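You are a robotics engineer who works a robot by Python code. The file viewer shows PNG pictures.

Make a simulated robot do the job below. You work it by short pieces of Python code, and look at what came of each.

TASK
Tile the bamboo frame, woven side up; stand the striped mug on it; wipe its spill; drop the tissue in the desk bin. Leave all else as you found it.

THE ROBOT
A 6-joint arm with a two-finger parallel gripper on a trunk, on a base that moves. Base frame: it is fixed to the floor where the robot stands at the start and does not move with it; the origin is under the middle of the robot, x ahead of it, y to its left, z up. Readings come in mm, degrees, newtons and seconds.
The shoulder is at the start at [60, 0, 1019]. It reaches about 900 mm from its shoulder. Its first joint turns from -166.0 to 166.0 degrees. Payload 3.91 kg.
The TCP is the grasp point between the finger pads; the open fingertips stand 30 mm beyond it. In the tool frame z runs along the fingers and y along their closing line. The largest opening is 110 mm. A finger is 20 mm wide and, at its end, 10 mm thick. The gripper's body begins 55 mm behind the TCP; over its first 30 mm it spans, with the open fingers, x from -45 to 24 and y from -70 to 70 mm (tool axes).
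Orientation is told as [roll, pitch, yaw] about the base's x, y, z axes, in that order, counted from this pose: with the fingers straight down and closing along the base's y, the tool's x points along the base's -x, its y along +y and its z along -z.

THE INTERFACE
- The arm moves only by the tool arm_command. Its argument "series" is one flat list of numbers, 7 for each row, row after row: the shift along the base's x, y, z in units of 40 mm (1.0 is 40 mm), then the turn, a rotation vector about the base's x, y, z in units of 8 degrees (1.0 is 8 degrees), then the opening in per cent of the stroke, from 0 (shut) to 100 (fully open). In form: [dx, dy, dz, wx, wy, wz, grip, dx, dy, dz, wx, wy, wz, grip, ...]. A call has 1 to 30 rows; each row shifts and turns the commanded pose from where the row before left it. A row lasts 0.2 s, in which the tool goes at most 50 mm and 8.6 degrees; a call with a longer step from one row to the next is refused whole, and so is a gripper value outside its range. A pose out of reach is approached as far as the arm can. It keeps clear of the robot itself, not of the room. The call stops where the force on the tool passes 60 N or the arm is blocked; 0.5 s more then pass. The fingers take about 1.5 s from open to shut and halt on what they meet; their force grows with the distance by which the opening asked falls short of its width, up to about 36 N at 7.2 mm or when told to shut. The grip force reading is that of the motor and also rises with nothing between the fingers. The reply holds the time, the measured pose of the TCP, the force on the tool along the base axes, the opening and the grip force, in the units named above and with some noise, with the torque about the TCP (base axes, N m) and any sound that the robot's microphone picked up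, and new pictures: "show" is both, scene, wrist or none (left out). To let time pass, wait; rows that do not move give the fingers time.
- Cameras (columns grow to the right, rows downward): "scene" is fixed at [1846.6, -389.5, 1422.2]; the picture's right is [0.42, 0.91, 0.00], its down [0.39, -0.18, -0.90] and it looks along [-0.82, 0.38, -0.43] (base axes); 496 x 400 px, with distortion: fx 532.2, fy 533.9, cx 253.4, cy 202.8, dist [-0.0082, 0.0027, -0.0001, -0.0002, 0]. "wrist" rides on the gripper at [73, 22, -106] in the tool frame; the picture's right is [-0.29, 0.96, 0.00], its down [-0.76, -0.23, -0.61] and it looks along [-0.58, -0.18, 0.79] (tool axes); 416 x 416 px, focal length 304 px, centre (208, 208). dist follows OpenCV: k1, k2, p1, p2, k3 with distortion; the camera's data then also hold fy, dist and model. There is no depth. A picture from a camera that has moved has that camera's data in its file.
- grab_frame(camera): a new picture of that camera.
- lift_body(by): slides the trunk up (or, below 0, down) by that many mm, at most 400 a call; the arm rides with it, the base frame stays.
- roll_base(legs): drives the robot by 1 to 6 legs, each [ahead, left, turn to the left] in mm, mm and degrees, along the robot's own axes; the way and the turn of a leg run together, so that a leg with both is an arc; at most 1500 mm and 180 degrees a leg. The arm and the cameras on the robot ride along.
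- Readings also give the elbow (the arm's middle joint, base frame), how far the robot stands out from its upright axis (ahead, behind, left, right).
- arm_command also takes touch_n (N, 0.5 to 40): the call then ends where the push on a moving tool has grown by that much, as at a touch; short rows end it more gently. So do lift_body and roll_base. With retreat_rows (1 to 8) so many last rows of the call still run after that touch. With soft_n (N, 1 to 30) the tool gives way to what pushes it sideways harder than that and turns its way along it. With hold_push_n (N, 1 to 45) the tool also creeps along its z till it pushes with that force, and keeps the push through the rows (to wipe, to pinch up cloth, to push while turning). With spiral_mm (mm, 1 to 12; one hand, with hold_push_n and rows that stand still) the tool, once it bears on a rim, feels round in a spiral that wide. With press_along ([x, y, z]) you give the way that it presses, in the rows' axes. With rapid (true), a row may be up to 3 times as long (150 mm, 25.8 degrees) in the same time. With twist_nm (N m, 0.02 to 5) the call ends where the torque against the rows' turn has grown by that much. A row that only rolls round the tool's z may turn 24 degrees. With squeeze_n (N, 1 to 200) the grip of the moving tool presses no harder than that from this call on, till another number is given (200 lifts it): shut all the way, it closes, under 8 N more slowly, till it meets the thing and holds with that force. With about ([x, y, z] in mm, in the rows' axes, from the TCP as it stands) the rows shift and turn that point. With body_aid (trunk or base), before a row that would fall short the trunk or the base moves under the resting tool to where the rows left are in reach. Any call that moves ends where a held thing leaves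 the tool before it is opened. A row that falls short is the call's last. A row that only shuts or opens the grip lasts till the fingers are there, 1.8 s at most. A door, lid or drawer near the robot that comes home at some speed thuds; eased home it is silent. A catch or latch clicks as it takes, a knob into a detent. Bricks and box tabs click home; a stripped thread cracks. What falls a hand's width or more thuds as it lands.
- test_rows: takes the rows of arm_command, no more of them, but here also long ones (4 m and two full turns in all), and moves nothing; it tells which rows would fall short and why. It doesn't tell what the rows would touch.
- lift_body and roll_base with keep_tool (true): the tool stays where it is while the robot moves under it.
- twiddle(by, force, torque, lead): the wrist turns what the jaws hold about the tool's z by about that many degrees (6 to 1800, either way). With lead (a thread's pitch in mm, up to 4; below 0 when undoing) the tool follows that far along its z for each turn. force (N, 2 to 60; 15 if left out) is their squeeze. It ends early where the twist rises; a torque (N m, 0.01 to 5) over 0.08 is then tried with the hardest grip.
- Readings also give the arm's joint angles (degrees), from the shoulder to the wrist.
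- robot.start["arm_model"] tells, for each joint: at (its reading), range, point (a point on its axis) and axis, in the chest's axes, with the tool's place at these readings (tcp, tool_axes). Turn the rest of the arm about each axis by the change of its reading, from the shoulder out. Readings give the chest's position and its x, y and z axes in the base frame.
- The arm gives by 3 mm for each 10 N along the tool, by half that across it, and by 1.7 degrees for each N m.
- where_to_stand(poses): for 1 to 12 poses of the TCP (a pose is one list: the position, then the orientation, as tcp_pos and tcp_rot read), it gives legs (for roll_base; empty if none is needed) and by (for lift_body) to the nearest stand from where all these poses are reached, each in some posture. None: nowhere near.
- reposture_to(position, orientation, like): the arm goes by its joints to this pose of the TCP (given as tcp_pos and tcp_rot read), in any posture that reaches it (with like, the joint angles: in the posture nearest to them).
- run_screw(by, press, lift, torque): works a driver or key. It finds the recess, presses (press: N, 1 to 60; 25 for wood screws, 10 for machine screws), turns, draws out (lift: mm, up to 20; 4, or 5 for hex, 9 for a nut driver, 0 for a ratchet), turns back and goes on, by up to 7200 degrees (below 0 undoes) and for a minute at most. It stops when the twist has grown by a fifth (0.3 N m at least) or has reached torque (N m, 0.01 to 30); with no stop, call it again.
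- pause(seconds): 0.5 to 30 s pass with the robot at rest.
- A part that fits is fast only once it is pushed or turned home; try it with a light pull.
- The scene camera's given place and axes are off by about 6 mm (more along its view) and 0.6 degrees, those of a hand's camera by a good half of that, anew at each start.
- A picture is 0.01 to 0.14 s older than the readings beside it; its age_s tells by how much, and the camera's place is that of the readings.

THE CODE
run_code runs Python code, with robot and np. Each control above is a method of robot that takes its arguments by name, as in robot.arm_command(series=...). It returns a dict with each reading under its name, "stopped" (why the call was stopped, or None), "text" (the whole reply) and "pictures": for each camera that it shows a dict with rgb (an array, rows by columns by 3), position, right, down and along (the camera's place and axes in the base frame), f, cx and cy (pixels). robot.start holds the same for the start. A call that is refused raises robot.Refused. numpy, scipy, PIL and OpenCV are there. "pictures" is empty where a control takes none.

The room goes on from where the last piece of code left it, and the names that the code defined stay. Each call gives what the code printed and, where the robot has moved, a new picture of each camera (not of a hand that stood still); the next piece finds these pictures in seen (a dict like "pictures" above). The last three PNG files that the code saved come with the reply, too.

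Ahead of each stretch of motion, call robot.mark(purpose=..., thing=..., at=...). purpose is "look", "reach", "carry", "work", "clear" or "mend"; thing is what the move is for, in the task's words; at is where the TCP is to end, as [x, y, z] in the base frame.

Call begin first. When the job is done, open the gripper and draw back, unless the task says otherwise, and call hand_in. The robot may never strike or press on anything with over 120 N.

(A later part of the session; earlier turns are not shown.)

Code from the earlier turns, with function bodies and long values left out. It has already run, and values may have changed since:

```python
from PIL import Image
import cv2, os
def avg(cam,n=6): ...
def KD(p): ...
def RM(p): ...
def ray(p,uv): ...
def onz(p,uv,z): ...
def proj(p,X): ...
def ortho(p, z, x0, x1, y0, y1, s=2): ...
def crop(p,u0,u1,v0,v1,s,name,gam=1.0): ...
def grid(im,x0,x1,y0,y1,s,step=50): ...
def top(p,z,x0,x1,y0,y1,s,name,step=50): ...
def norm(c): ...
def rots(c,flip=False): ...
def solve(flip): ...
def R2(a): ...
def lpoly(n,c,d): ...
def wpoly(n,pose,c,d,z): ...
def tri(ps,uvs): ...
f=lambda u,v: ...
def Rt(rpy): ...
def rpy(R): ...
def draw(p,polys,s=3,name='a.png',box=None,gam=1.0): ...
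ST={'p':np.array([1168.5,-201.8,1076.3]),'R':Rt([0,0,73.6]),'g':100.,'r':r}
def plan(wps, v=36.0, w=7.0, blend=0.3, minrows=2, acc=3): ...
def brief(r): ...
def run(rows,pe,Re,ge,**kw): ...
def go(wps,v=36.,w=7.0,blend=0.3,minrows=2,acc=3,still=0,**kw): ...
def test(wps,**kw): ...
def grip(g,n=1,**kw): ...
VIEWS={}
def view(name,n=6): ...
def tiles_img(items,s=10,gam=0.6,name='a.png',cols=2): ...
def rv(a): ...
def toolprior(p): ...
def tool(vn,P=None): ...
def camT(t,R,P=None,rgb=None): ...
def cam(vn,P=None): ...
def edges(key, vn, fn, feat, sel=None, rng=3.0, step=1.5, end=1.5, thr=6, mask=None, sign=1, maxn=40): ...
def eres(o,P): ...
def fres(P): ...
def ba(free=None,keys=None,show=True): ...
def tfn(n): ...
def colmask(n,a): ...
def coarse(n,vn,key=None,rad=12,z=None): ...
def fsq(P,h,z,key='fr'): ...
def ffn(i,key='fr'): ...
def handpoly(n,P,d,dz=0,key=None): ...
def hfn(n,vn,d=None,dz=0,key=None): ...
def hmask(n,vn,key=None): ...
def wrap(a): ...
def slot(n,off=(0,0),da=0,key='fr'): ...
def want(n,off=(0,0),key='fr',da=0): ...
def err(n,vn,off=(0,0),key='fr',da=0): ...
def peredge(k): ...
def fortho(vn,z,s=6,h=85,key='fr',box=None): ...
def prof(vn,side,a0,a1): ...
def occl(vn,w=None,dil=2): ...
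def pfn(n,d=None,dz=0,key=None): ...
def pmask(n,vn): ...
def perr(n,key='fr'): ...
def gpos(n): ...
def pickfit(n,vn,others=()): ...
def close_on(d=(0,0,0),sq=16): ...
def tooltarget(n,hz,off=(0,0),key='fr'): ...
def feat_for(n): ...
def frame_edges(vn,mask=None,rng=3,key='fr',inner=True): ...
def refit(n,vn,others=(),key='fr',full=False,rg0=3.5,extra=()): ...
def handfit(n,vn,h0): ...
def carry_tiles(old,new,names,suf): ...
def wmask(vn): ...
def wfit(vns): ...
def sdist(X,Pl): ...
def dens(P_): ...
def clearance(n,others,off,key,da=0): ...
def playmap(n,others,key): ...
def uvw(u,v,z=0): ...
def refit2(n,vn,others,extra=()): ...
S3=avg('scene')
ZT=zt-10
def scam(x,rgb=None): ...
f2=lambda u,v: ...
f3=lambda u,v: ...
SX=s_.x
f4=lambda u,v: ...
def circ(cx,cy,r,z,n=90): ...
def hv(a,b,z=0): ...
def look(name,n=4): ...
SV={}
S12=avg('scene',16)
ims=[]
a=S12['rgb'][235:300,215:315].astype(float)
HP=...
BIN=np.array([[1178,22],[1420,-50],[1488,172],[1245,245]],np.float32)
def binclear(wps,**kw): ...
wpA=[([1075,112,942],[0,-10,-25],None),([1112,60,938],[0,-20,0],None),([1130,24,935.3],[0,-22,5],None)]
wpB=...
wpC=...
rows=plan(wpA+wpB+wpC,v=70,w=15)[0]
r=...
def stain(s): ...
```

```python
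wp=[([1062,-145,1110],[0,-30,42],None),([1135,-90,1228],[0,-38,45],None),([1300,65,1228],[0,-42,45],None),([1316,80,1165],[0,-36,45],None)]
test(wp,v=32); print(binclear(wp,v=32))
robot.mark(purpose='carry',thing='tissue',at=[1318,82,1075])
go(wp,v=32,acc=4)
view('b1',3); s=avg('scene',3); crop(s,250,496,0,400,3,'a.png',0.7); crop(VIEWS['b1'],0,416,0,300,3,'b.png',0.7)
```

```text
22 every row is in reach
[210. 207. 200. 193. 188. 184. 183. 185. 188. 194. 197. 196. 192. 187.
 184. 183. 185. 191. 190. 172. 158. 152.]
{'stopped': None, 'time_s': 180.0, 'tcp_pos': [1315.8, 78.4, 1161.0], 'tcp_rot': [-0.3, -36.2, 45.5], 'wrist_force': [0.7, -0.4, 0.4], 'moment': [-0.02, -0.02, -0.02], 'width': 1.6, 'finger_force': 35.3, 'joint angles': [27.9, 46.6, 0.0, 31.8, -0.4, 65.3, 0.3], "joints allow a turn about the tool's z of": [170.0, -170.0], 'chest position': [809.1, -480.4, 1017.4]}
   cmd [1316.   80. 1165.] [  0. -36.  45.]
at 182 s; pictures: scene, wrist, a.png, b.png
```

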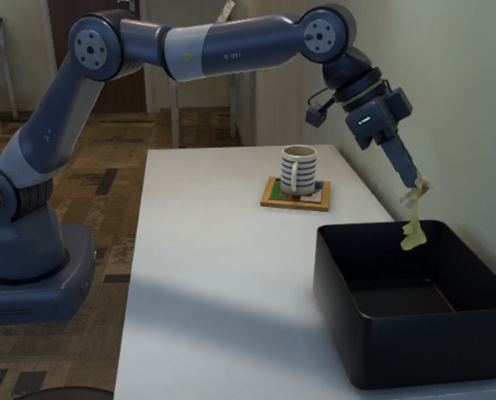

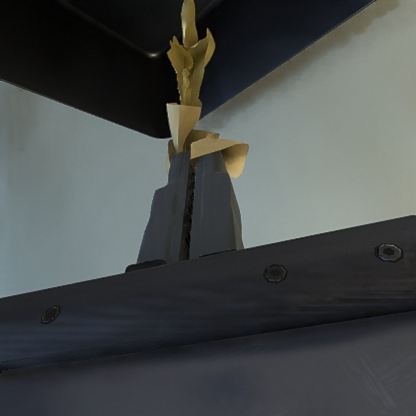

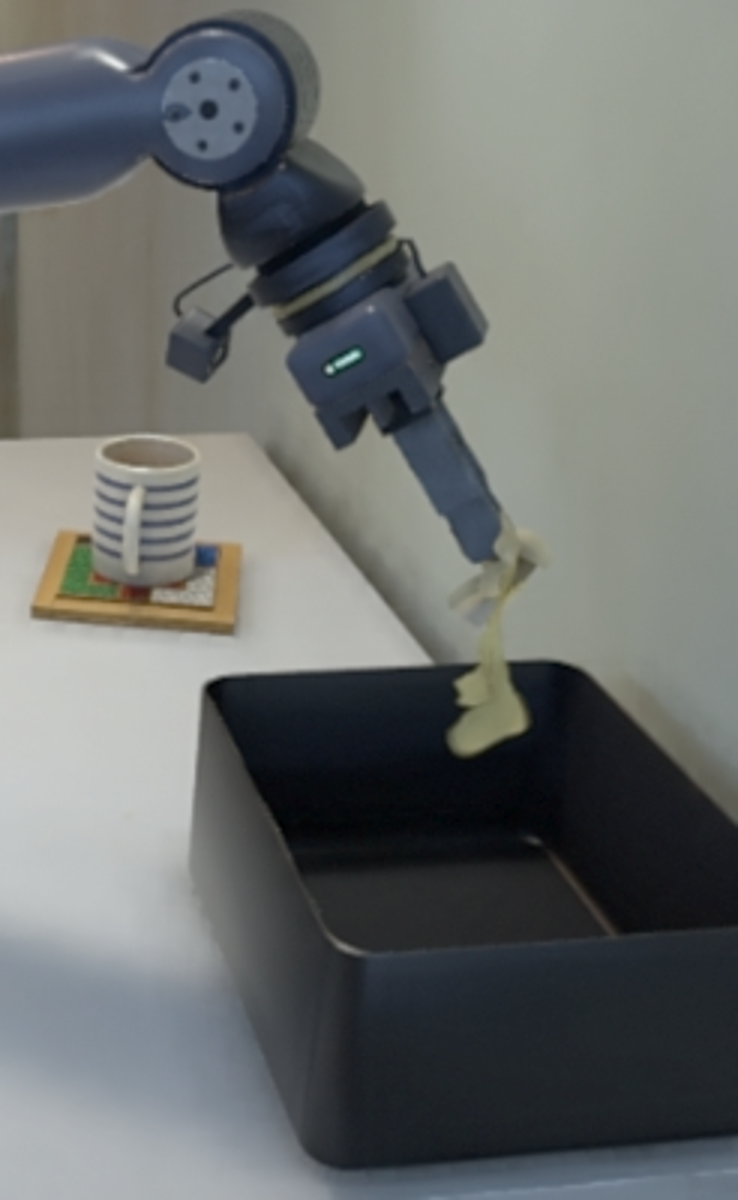

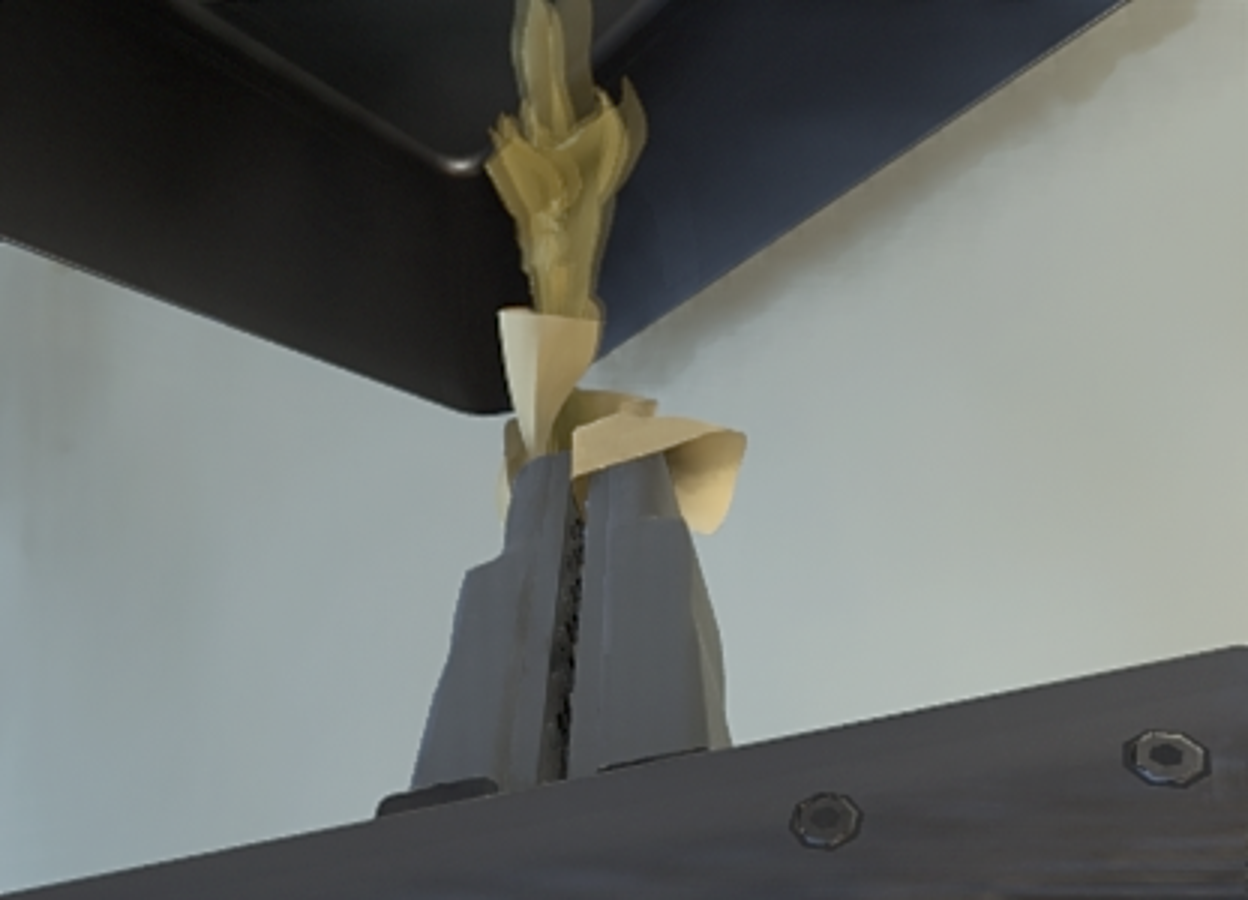

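```python
wp=[([1314,82,1062],[0,-22,45],None)]
test(wp); print(binclear(wp))
r=go(wp,v=24)
if not r['stopped']:
    robot.mark(purpose='clear',thing='tissue',at=[1314,82,1062])
    grip(80)
view('b2',3); s=avg('scene',3); crop(s,250,496,0,400,3,'a.png',0.7); crop(VIEWS['b2'],0,416,0,300,3,'b.png',0.7)
```

```text
5 every row is in reach
[142. 125. 103.  93.  89.]
{'stopped': None, 'time_s': 185.3, 'tcp_pos': [1316.0, 81.5, 1057.9], 'tcp_rot': [-0.1, -22.0, 45.1], 'wrist_force': [-0.1, 1.0, -0.1], 'moment': [-0.03, -0.02, -0.01], 'width': 1.6, 'finger_force': 35.6, 'joint angles': [27.6, 56.6, 0.0, 27.4, -0.4, 73.9, 0.9], "joints allow a turn about the tool's z of": [170.0, -170.0], 'chest position': [809.1, -480.3, 1017.4]}
   cmd [1314.   82. 1062.] [ -0. -22.  45.]
{'stopped': None, 'time_s': 187.6, 'tcp_pos': [1316.2, 81.0, 1058.1], 'tcp_rot': [-0.1, -21.9, 45.3], 'wrist_force': [-0.3, -0.9, 0.4], 'mean force': [0.15, -0.04, 0.05], 'moment': [0.0, 0.01, -0.05], 'width': 88.2, 'finger_force': 0.1, 'joint angles': [27.7, 56.6, 0.0, 27.3, -0.3, 74.1, 0.5], "joints allow a turn about the tool's z of": [170.0, -170.0], 'chest position': [809.2, -480.3, 1017.4]}
   cmd [1314.   82. 1062.] [ -0. -22.  45.]
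at 188 s; pictures: scene, wrist, a.png, b.png
```

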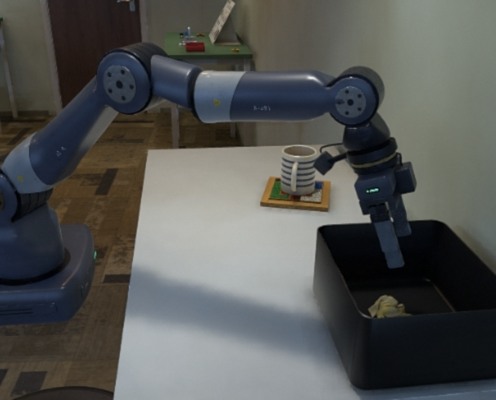

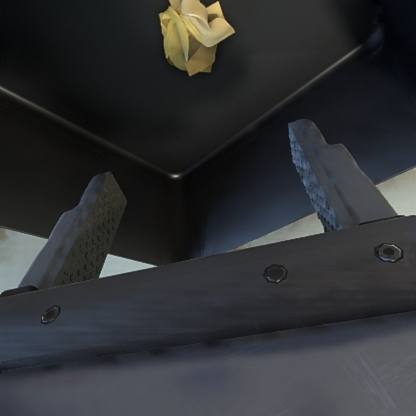

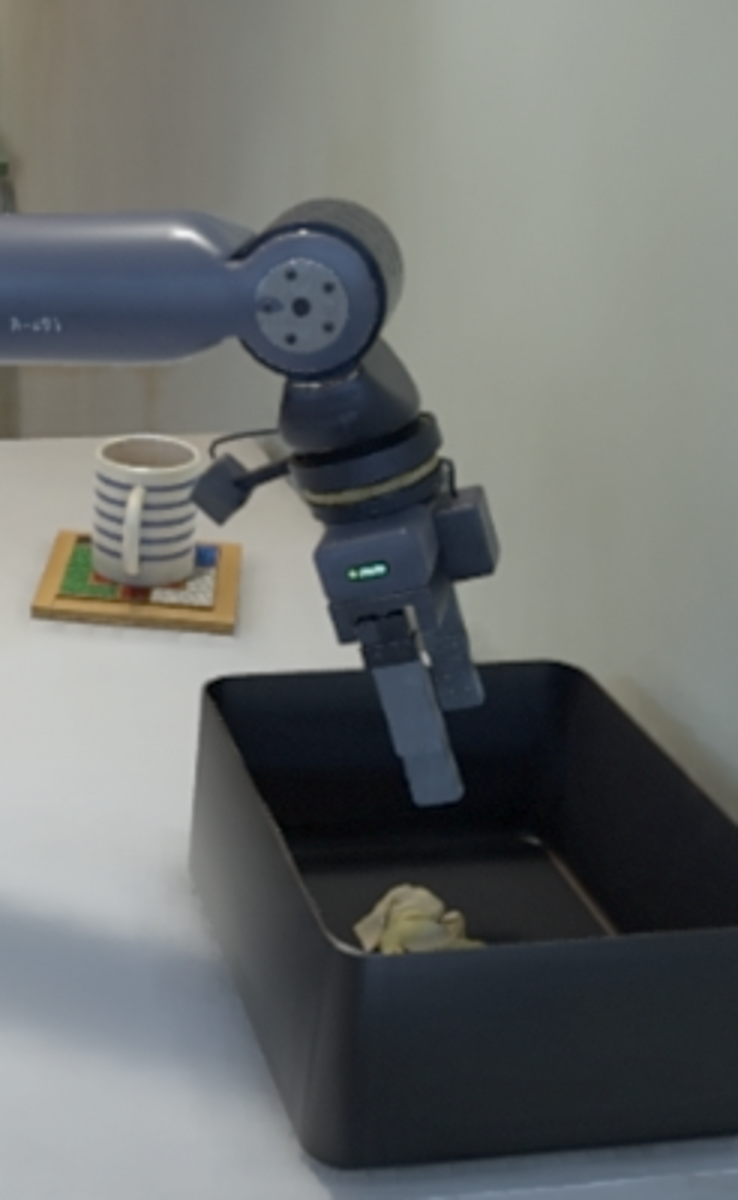

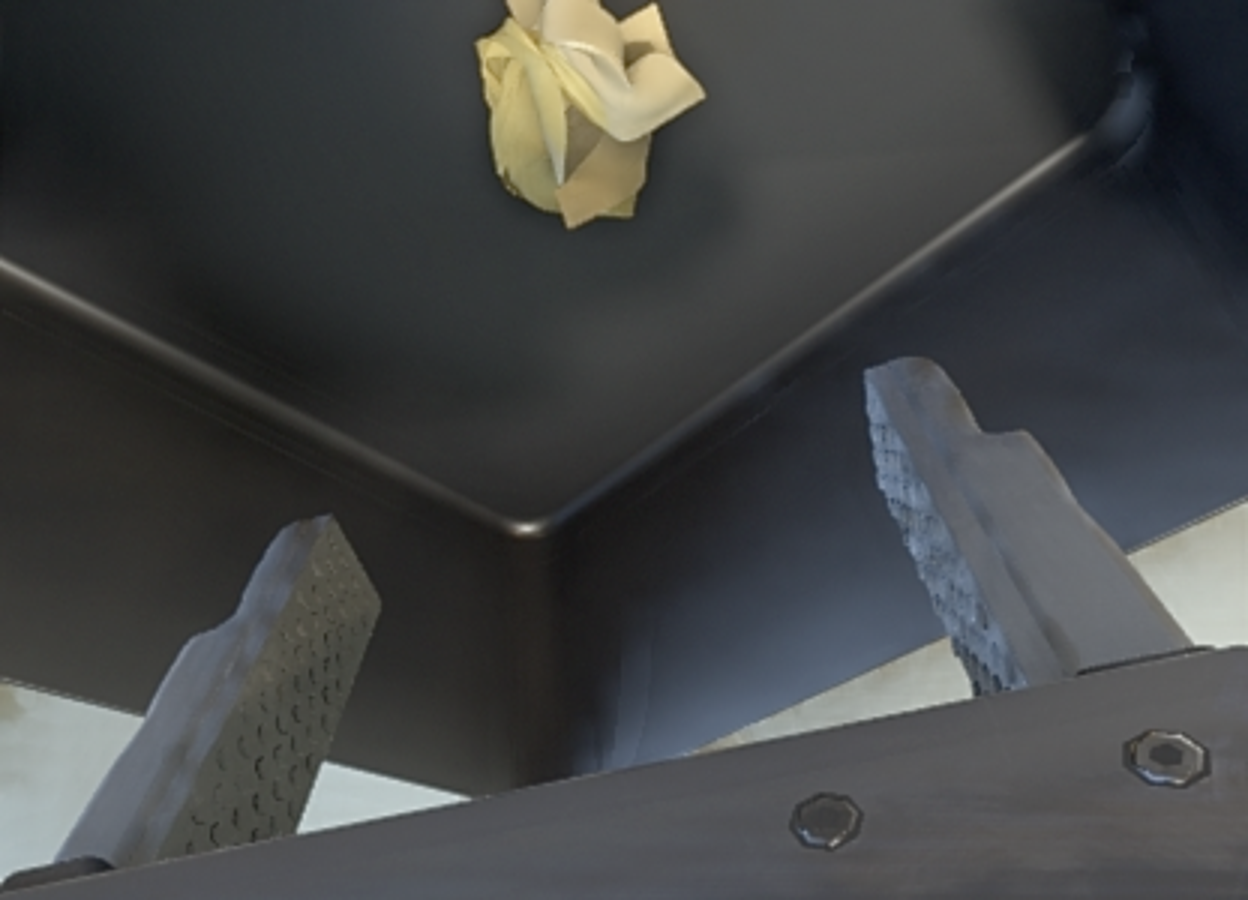

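```python
wp=[([1275,45,1130],None,100),([1060,-110,1170],[0,-8,75],100)]
test(wp); print(binclear(wp))
robot.mark(purpose='clear',thing='desk bin',at=[1060,-110,1170])
go(wp,v=36)
view('z1',6); s=avg('scene',10); crop(VIEWS['z1'],0,416,0,300,3,'a.png',0.9); crop(s,240,350,135,225,10,'b.png',0.8); stain(s)
```

```text
12 every row is in reach
[ 85.  81.  85.  89.  92.  99. 112. 129. 149. 173. 191. 201.]
{'stopped': None, 'time_s': 190.9, 'tcp_pos': [1061.3, -109.2, 1165.8], 'tcp_rot': [0.0, -7.7, 75.1], 'wrist_force': [0.3, -0.2, 0.2], 'moment': [0.01, 0.02, 0.0], 'width': 110.1, 'finger_force': 0.1, 'joint angles': [22.1, 9.2, 0.0, 78.0, 3.1, 85.6, -23.5], "joints allow a turn about the tool's z of": [190.0, -140.0], 'chest position': [808.8, -480.2, 1018.7]}
   cmd [1060. -110. 1170.] [ 0. -8. 75.]
at 191 s; pictures: scene, wrist, a.png, b.png, c.png
```

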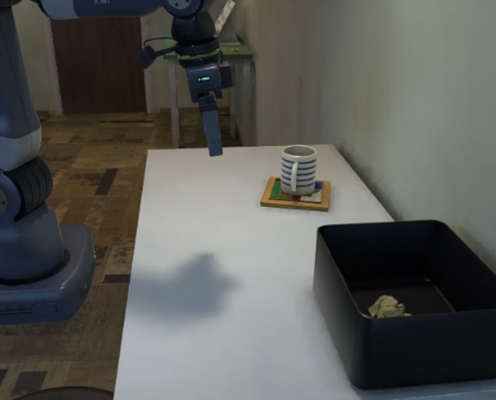

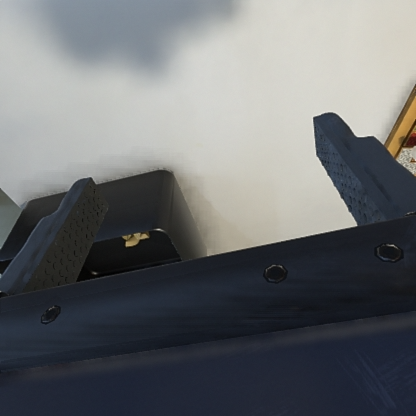

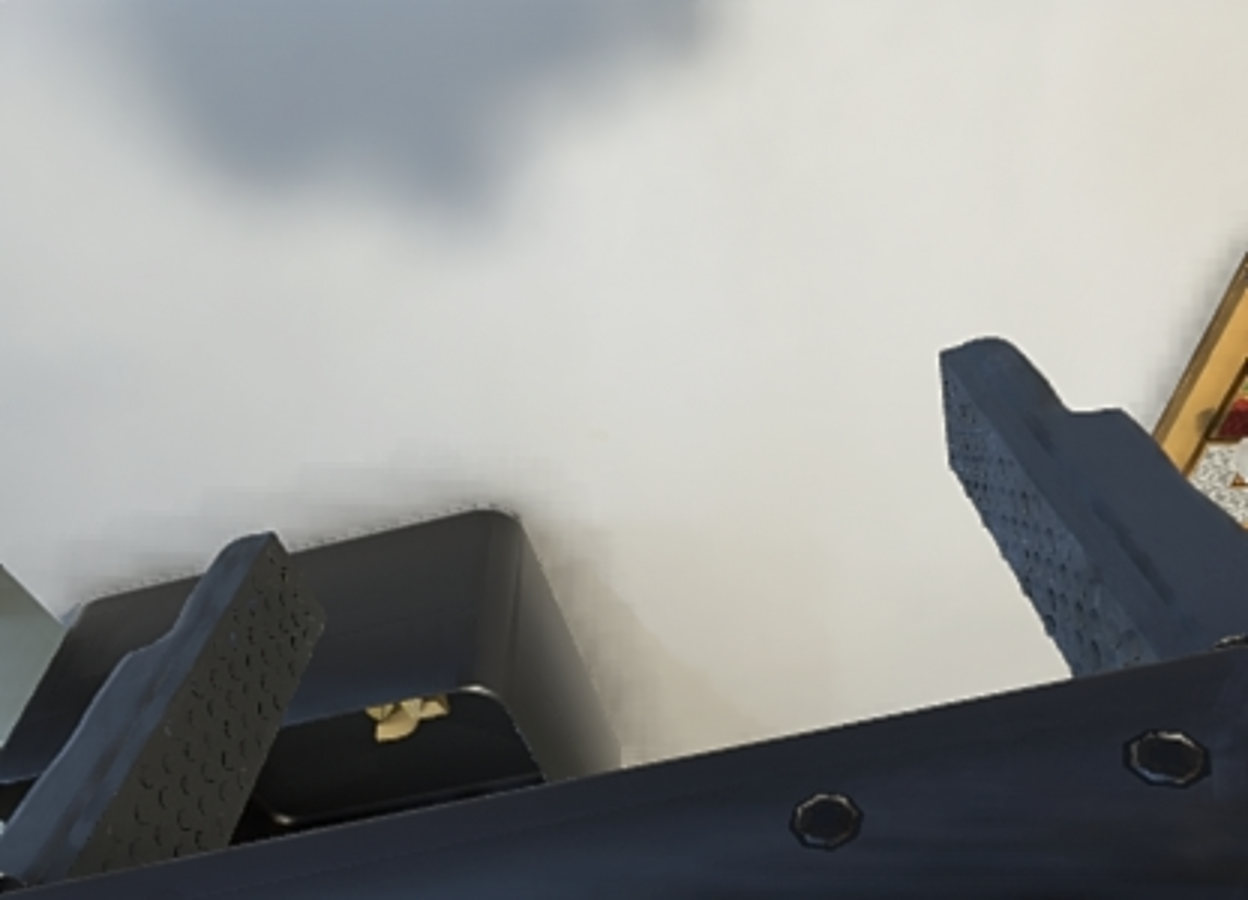

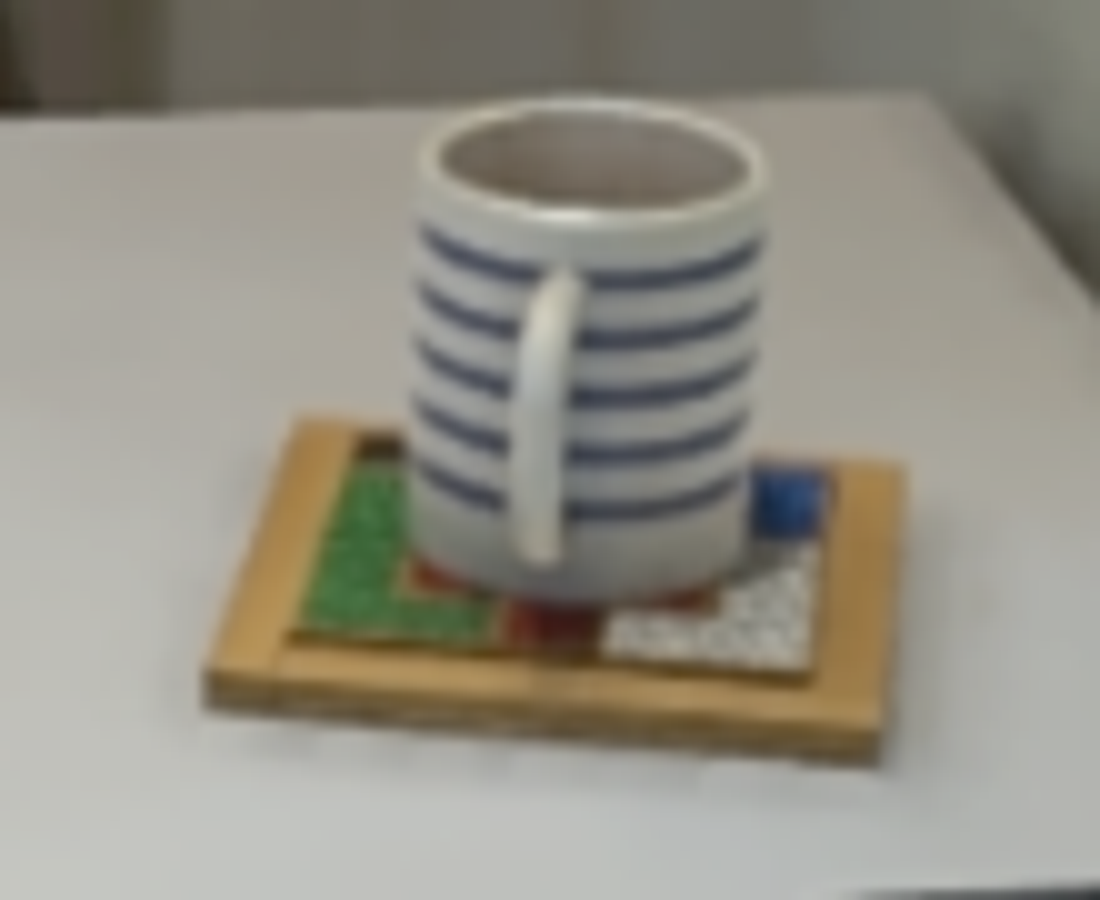

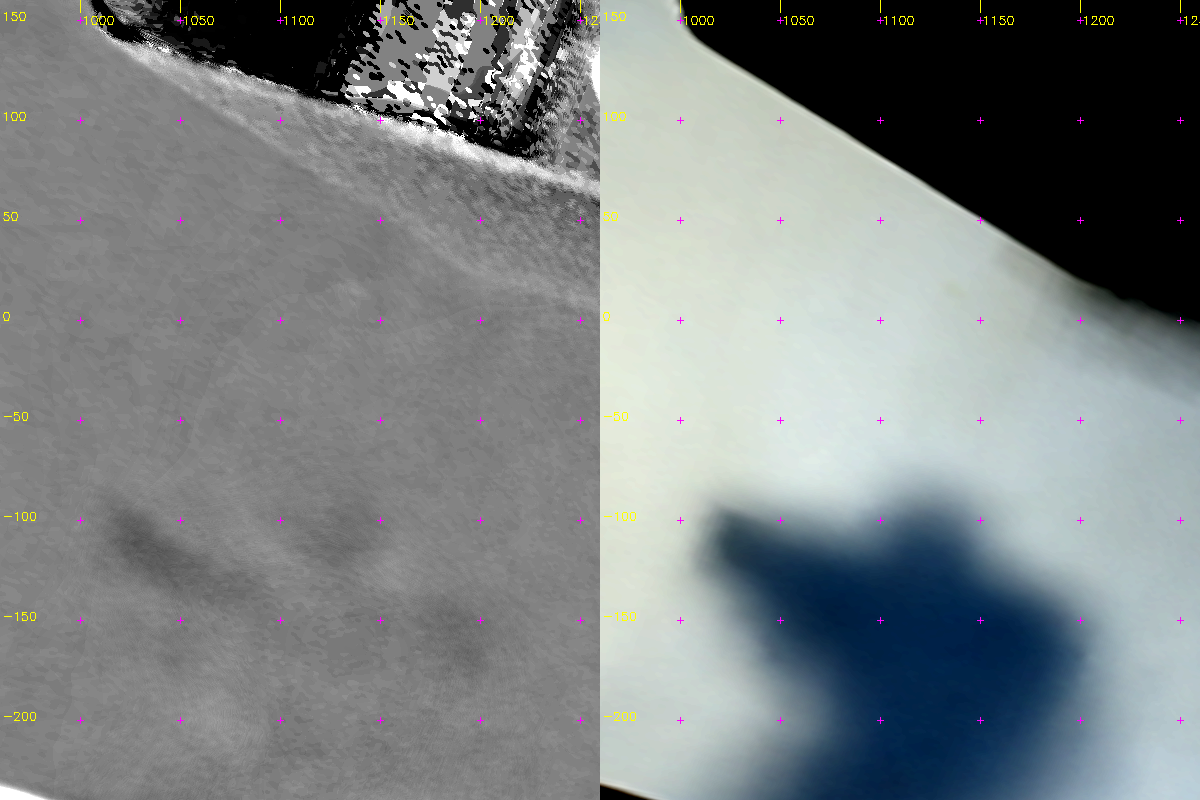

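Request:
hand_in()

```text
Handed in.
```

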